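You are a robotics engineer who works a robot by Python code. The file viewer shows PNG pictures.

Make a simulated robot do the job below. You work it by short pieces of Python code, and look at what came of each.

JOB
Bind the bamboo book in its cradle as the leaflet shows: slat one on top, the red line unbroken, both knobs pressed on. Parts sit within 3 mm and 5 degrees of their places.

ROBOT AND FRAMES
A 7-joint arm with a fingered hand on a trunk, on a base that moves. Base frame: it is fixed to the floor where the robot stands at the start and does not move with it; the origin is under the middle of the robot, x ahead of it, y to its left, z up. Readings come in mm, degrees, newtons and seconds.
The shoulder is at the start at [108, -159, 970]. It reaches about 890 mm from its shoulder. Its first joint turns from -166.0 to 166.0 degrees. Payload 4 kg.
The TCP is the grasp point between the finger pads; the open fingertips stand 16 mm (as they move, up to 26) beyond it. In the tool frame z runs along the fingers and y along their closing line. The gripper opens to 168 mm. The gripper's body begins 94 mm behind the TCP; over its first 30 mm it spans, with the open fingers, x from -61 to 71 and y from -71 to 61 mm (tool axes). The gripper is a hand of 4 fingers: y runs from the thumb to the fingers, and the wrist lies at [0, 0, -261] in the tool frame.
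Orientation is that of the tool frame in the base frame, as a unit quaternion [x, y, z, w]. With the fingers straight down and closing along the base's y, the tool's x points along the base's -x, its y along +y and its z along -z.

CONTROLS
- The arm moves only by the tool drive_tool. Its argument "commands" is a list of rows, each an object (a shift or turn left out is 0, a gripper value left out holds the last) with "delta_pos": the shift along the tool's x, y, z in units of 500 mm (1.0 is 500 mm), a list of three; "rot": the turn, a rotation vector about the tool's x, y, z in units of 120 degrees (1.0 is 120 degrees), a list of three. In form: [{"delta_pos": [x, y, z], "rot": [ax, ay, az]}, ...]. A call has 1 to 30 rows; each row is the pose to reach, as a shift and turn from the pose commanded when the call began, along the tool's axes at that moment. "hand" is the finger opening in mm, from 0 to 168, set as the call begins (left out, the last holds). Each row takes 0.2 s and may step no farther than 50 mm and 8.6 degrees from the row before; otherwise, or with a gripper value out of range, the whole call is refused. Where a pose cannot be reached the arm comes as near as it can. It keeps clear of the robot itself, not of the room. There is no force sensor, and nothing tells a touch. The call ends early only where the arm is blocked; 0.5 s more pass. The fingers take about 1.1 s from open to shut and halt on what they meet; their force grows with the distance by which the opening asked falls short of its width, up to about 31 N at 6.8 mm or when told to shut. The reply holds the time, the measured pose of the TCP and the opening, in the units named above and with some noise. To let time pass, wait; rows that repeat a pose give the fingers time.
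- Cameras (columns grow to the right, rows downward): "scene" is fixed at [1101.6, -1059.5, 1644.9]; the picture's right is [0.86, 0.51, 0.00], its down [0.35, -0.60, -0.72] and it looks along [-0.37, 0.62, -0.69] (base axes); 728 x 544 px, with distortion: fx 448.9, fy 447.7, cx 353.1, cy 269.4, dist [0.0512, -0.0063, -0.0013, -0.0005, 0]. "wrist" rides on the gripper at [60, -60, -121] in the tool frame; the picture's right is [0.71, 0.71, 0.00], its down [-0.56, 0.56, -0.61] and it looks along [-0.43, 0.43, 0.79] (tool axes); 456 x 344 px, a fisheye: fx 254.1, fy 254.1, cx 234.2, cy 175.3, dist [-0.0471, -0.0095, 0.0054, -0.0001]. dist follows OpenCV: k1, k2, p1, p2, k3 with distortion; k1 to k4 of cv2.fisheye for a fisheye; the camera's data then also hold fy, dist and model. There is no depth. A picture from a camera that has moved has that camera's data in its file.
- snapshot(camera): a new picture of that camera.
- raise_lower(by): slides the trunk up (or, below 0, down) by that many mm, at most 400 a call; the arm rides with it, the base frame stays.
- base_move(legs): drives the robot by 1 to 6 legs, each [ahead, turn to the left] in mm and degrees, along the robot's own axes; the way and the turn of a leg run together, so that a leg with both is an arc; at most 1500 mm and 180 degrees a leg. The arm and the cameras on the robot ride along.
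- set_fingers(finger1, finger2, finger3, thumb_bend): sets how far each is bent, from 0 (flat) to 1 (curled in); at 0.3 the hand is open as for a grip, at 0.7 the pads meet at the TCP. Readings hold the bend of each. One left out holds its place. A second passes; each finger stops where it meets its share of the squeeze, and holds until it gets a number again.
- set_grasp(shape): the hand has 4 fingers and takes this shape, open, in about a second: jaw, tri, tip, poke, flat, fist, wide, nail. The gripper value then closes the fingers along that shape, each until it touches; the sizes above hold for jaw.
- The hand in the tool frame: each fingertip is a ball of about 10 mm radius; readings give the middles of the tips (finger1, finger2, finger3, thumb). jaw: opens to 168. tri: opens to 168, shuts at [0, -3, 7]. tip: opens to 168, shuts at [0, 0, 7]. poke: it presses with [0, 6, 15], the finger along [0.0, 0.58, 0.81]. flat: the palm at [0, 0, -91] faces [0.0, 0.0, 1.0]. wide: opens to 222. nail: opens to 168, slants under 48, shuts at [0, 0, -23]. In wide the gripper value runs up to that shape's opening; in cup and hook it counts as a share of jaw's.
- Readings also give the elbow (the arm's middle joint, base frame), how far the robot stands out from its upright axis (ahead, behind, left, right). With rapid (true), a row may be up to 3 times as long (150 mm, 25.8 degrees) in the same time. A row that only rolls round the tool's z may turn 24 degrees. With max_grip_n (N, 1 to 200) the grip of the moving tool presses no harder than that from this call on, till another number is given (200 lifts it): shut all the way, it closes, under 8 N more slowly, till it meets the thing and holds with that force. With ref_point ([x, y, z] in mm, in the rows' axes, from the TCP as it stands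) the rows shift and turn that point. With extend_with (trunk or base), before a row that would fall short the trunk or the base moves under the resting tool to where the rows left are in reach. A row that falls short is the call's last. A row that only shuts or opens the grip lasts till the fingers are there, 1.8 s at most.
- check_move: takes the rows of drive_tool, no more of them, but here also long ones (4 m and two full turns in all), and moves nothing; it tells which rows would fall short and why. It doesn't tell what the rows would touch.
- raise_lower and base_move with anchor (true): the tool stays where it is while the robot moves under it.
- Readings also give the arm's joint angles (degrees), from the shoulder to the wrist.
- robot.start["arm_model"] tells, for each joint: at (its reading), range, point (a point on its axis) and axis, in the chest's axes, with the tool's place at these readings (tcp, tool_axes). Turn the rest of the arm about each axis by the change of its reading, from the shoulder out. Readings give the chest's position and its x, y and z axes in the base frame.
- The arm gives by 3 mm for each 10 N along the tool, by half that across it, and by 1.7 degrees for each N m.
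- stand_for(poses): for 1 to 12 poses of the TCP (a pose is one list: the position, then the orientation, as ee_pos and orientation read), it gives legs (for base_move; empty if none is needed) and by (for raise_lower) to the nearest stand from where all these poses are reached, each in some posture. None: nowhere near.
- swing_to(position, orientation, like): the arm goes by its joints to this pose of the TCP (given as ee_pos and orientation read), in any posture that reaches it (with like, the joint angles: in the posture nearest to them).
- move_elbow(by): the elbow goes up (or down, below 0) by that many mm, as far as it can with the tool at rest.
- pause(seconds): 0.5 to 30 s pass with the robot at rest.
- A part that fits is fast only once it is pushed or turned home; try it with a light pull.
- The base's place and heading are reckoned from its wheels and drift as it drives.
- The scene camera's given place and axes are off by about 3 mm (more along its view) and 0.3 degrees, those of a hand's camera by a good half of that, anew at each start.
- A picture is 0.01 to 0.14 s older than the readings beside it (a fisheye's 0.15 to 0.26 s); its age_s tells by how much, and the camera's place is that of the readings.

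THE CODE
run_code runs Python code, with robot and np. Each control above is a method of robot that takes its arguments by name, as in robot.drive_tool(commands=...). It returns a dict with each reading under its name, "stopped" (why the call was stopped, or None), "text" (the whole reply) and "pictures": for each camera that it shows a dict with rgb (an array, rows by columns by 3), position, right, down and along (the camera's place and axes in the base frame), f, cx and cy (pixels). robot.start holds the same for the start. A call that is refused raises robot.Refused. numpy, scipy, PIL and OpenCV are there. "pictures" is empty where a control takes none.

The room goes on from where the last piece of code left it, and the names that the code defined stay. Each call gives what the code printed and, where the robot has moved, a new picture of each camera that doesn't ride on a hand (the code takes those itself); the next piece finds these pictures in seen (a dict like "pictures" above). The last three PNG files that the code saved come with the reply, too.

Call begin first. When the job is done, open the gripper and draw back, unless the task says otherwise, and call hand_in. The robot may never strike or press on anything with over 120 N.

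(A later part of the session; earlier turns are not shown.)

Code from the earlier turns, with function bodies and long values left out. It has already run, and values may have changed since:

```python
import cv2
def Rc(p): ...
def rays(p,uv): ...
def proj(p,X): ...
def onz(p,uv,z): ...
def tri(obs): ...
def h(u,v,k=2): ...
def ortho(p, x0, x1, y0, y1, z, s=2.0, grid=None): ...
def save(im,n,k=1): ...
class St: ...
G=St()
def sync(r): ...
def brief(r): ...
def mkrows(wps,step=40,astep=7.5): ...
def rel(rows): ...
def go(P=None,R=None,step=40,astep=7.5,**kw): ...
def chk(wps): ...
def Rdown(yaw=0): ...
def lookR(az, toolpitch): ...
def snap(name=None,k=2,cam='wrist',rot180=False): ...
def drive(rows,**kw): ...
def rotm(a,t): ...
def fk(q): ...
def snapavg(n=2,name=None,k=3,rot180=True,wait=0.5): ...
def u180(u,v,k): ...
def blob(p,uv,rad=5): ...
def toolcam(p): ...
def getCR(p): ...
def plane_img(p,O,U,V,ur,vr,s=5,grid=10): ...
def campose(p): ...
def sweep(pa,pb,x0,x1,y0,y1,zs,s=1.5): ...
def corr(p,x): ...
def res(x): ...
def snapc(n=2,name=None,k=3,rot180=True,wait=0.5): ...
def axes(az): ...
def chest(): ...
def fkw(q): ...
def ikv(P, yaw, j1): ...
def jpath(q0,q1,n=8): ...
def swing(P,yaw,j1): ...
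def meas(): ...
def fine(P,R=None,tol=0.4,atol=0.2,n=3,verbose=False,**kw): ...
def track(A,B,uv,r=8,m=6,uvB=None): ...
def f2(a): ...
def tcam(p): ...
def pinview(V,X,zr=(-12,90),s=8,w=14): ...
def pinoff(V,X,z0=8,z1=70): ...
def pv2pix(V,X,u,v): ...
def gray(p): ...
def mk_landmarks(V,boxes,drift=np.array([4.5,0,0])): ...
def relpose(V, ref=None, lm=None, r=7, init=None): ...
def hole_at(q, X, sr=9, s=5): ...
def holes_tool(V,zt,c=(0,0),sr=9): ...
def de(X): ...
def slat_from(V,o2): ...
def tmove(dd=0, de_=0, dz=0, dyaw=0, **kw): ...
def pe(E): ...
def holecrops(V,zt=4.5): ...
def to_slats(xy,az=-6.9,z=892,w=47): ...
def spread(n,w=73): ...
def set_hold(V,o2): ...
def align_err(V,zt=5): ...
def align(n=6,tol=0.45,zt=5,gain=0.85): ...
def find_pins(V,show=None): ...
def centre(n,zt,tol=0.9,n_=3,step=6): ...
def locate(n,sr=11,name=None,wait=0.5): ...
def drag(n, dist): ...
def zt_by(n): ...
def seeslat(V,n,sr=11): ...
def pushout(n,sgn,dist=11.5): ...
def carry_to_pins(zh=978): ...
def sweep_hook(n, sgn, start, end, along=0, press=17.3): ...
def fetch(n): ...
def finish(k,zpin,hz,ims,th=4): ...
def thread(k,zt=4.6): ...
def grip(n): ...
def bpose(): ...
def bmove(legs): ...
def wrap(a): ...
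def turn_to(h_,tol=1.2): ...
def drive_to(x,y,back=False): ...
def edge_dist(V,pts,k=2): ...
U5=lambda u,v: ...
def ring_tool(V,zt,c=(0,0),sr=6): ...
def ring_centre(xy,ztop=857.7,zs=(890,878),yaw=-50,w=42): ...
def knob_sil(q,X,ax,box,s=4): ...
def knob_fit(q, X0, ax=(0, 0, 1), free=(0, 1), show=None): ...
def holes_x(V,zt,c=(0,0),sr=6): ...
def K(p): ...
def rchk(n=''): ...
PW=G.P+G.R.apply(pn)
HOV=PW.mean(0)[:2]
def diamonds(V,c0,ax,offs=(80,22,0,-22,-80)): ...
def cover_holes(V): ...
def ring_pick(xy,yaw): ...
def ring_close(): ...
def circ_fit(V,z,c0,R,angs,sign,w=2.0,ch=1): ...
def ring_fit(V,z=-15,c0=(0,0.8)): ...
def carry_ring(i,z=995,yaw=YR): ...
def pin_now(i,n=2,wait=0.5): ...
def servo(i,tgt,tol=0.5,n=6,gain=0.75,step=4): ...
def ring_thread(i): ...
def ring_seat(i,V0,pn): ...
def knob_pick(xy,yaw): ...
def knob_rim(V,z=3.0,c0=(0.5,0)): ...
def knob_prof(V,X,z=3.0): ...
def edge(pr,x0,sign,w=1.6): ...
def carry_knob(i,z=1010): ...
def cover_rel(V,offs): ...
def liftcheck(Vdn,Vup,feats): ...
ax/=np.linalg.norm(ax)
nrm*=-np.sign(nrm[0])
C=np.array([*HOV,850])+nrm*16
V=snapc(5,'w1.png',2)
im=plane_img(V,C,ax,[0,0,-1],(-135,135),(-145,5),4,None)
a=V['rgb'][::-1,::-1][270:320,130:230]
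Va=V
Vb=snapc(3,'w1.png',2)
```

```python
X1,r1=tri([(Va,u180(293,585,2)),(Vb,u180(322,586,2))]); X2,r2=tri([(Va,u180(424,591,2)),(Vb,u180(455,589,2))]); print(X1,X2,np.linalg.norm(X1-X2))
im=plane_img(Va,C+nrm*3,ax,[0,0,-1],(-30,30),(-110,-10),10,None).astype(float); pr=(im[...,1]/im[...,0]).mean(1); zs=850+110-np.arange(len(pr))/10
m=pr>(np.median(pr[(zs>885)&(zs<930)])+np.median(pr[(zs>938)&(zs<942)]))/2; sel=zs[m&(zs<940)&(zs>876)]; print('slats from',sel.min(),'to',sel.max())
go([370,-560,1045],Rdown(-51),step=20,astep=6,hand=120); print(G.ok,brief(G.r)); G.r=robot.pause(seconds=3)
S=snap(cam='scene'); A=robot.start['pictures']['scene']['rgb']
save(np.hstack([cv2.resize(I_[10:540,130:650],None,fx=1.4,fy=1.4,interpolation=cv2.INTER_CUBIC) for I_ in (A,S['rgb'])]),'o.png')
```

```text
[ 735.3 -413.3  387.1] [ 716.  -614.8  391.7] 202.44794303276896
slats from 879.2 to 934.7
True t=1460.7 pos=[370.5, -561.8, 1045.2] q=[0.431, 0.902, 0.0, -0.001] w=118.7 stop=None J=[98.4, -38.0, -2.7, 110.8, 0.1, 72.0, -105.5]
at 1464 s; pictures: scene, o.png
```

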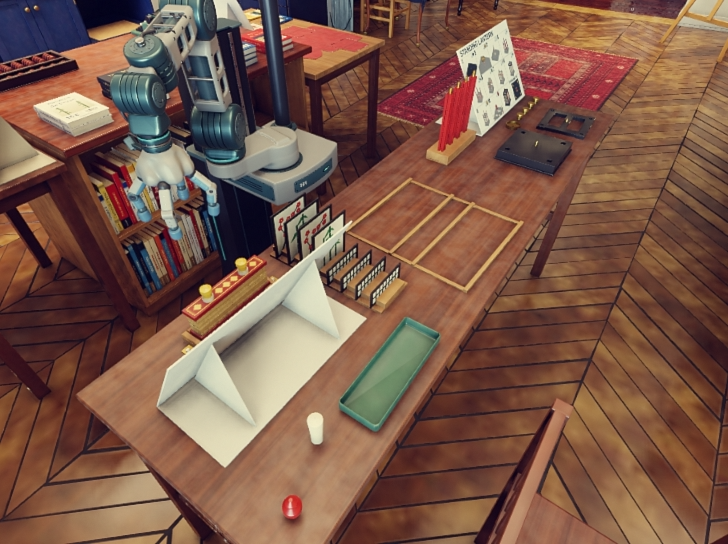

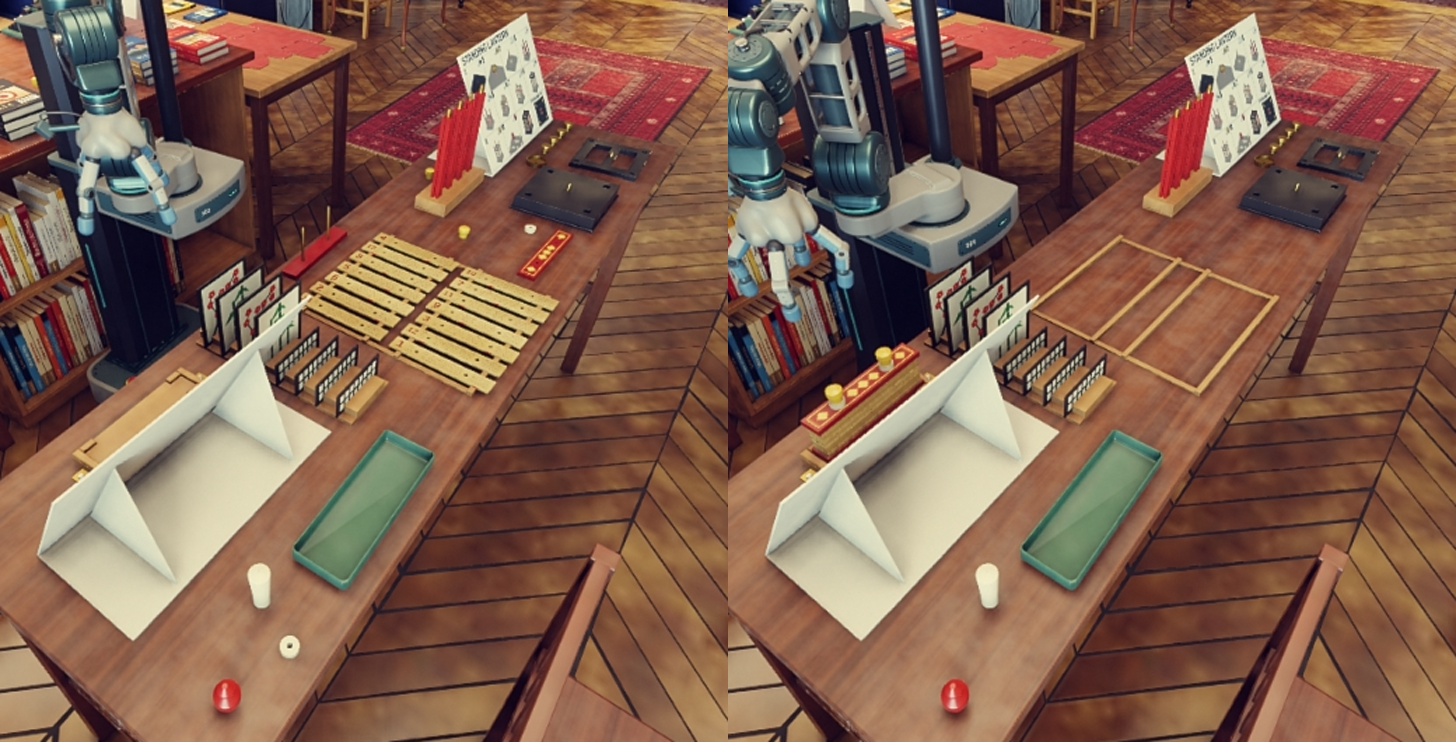

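Request:
hand_in()

```text
Handed in.
```

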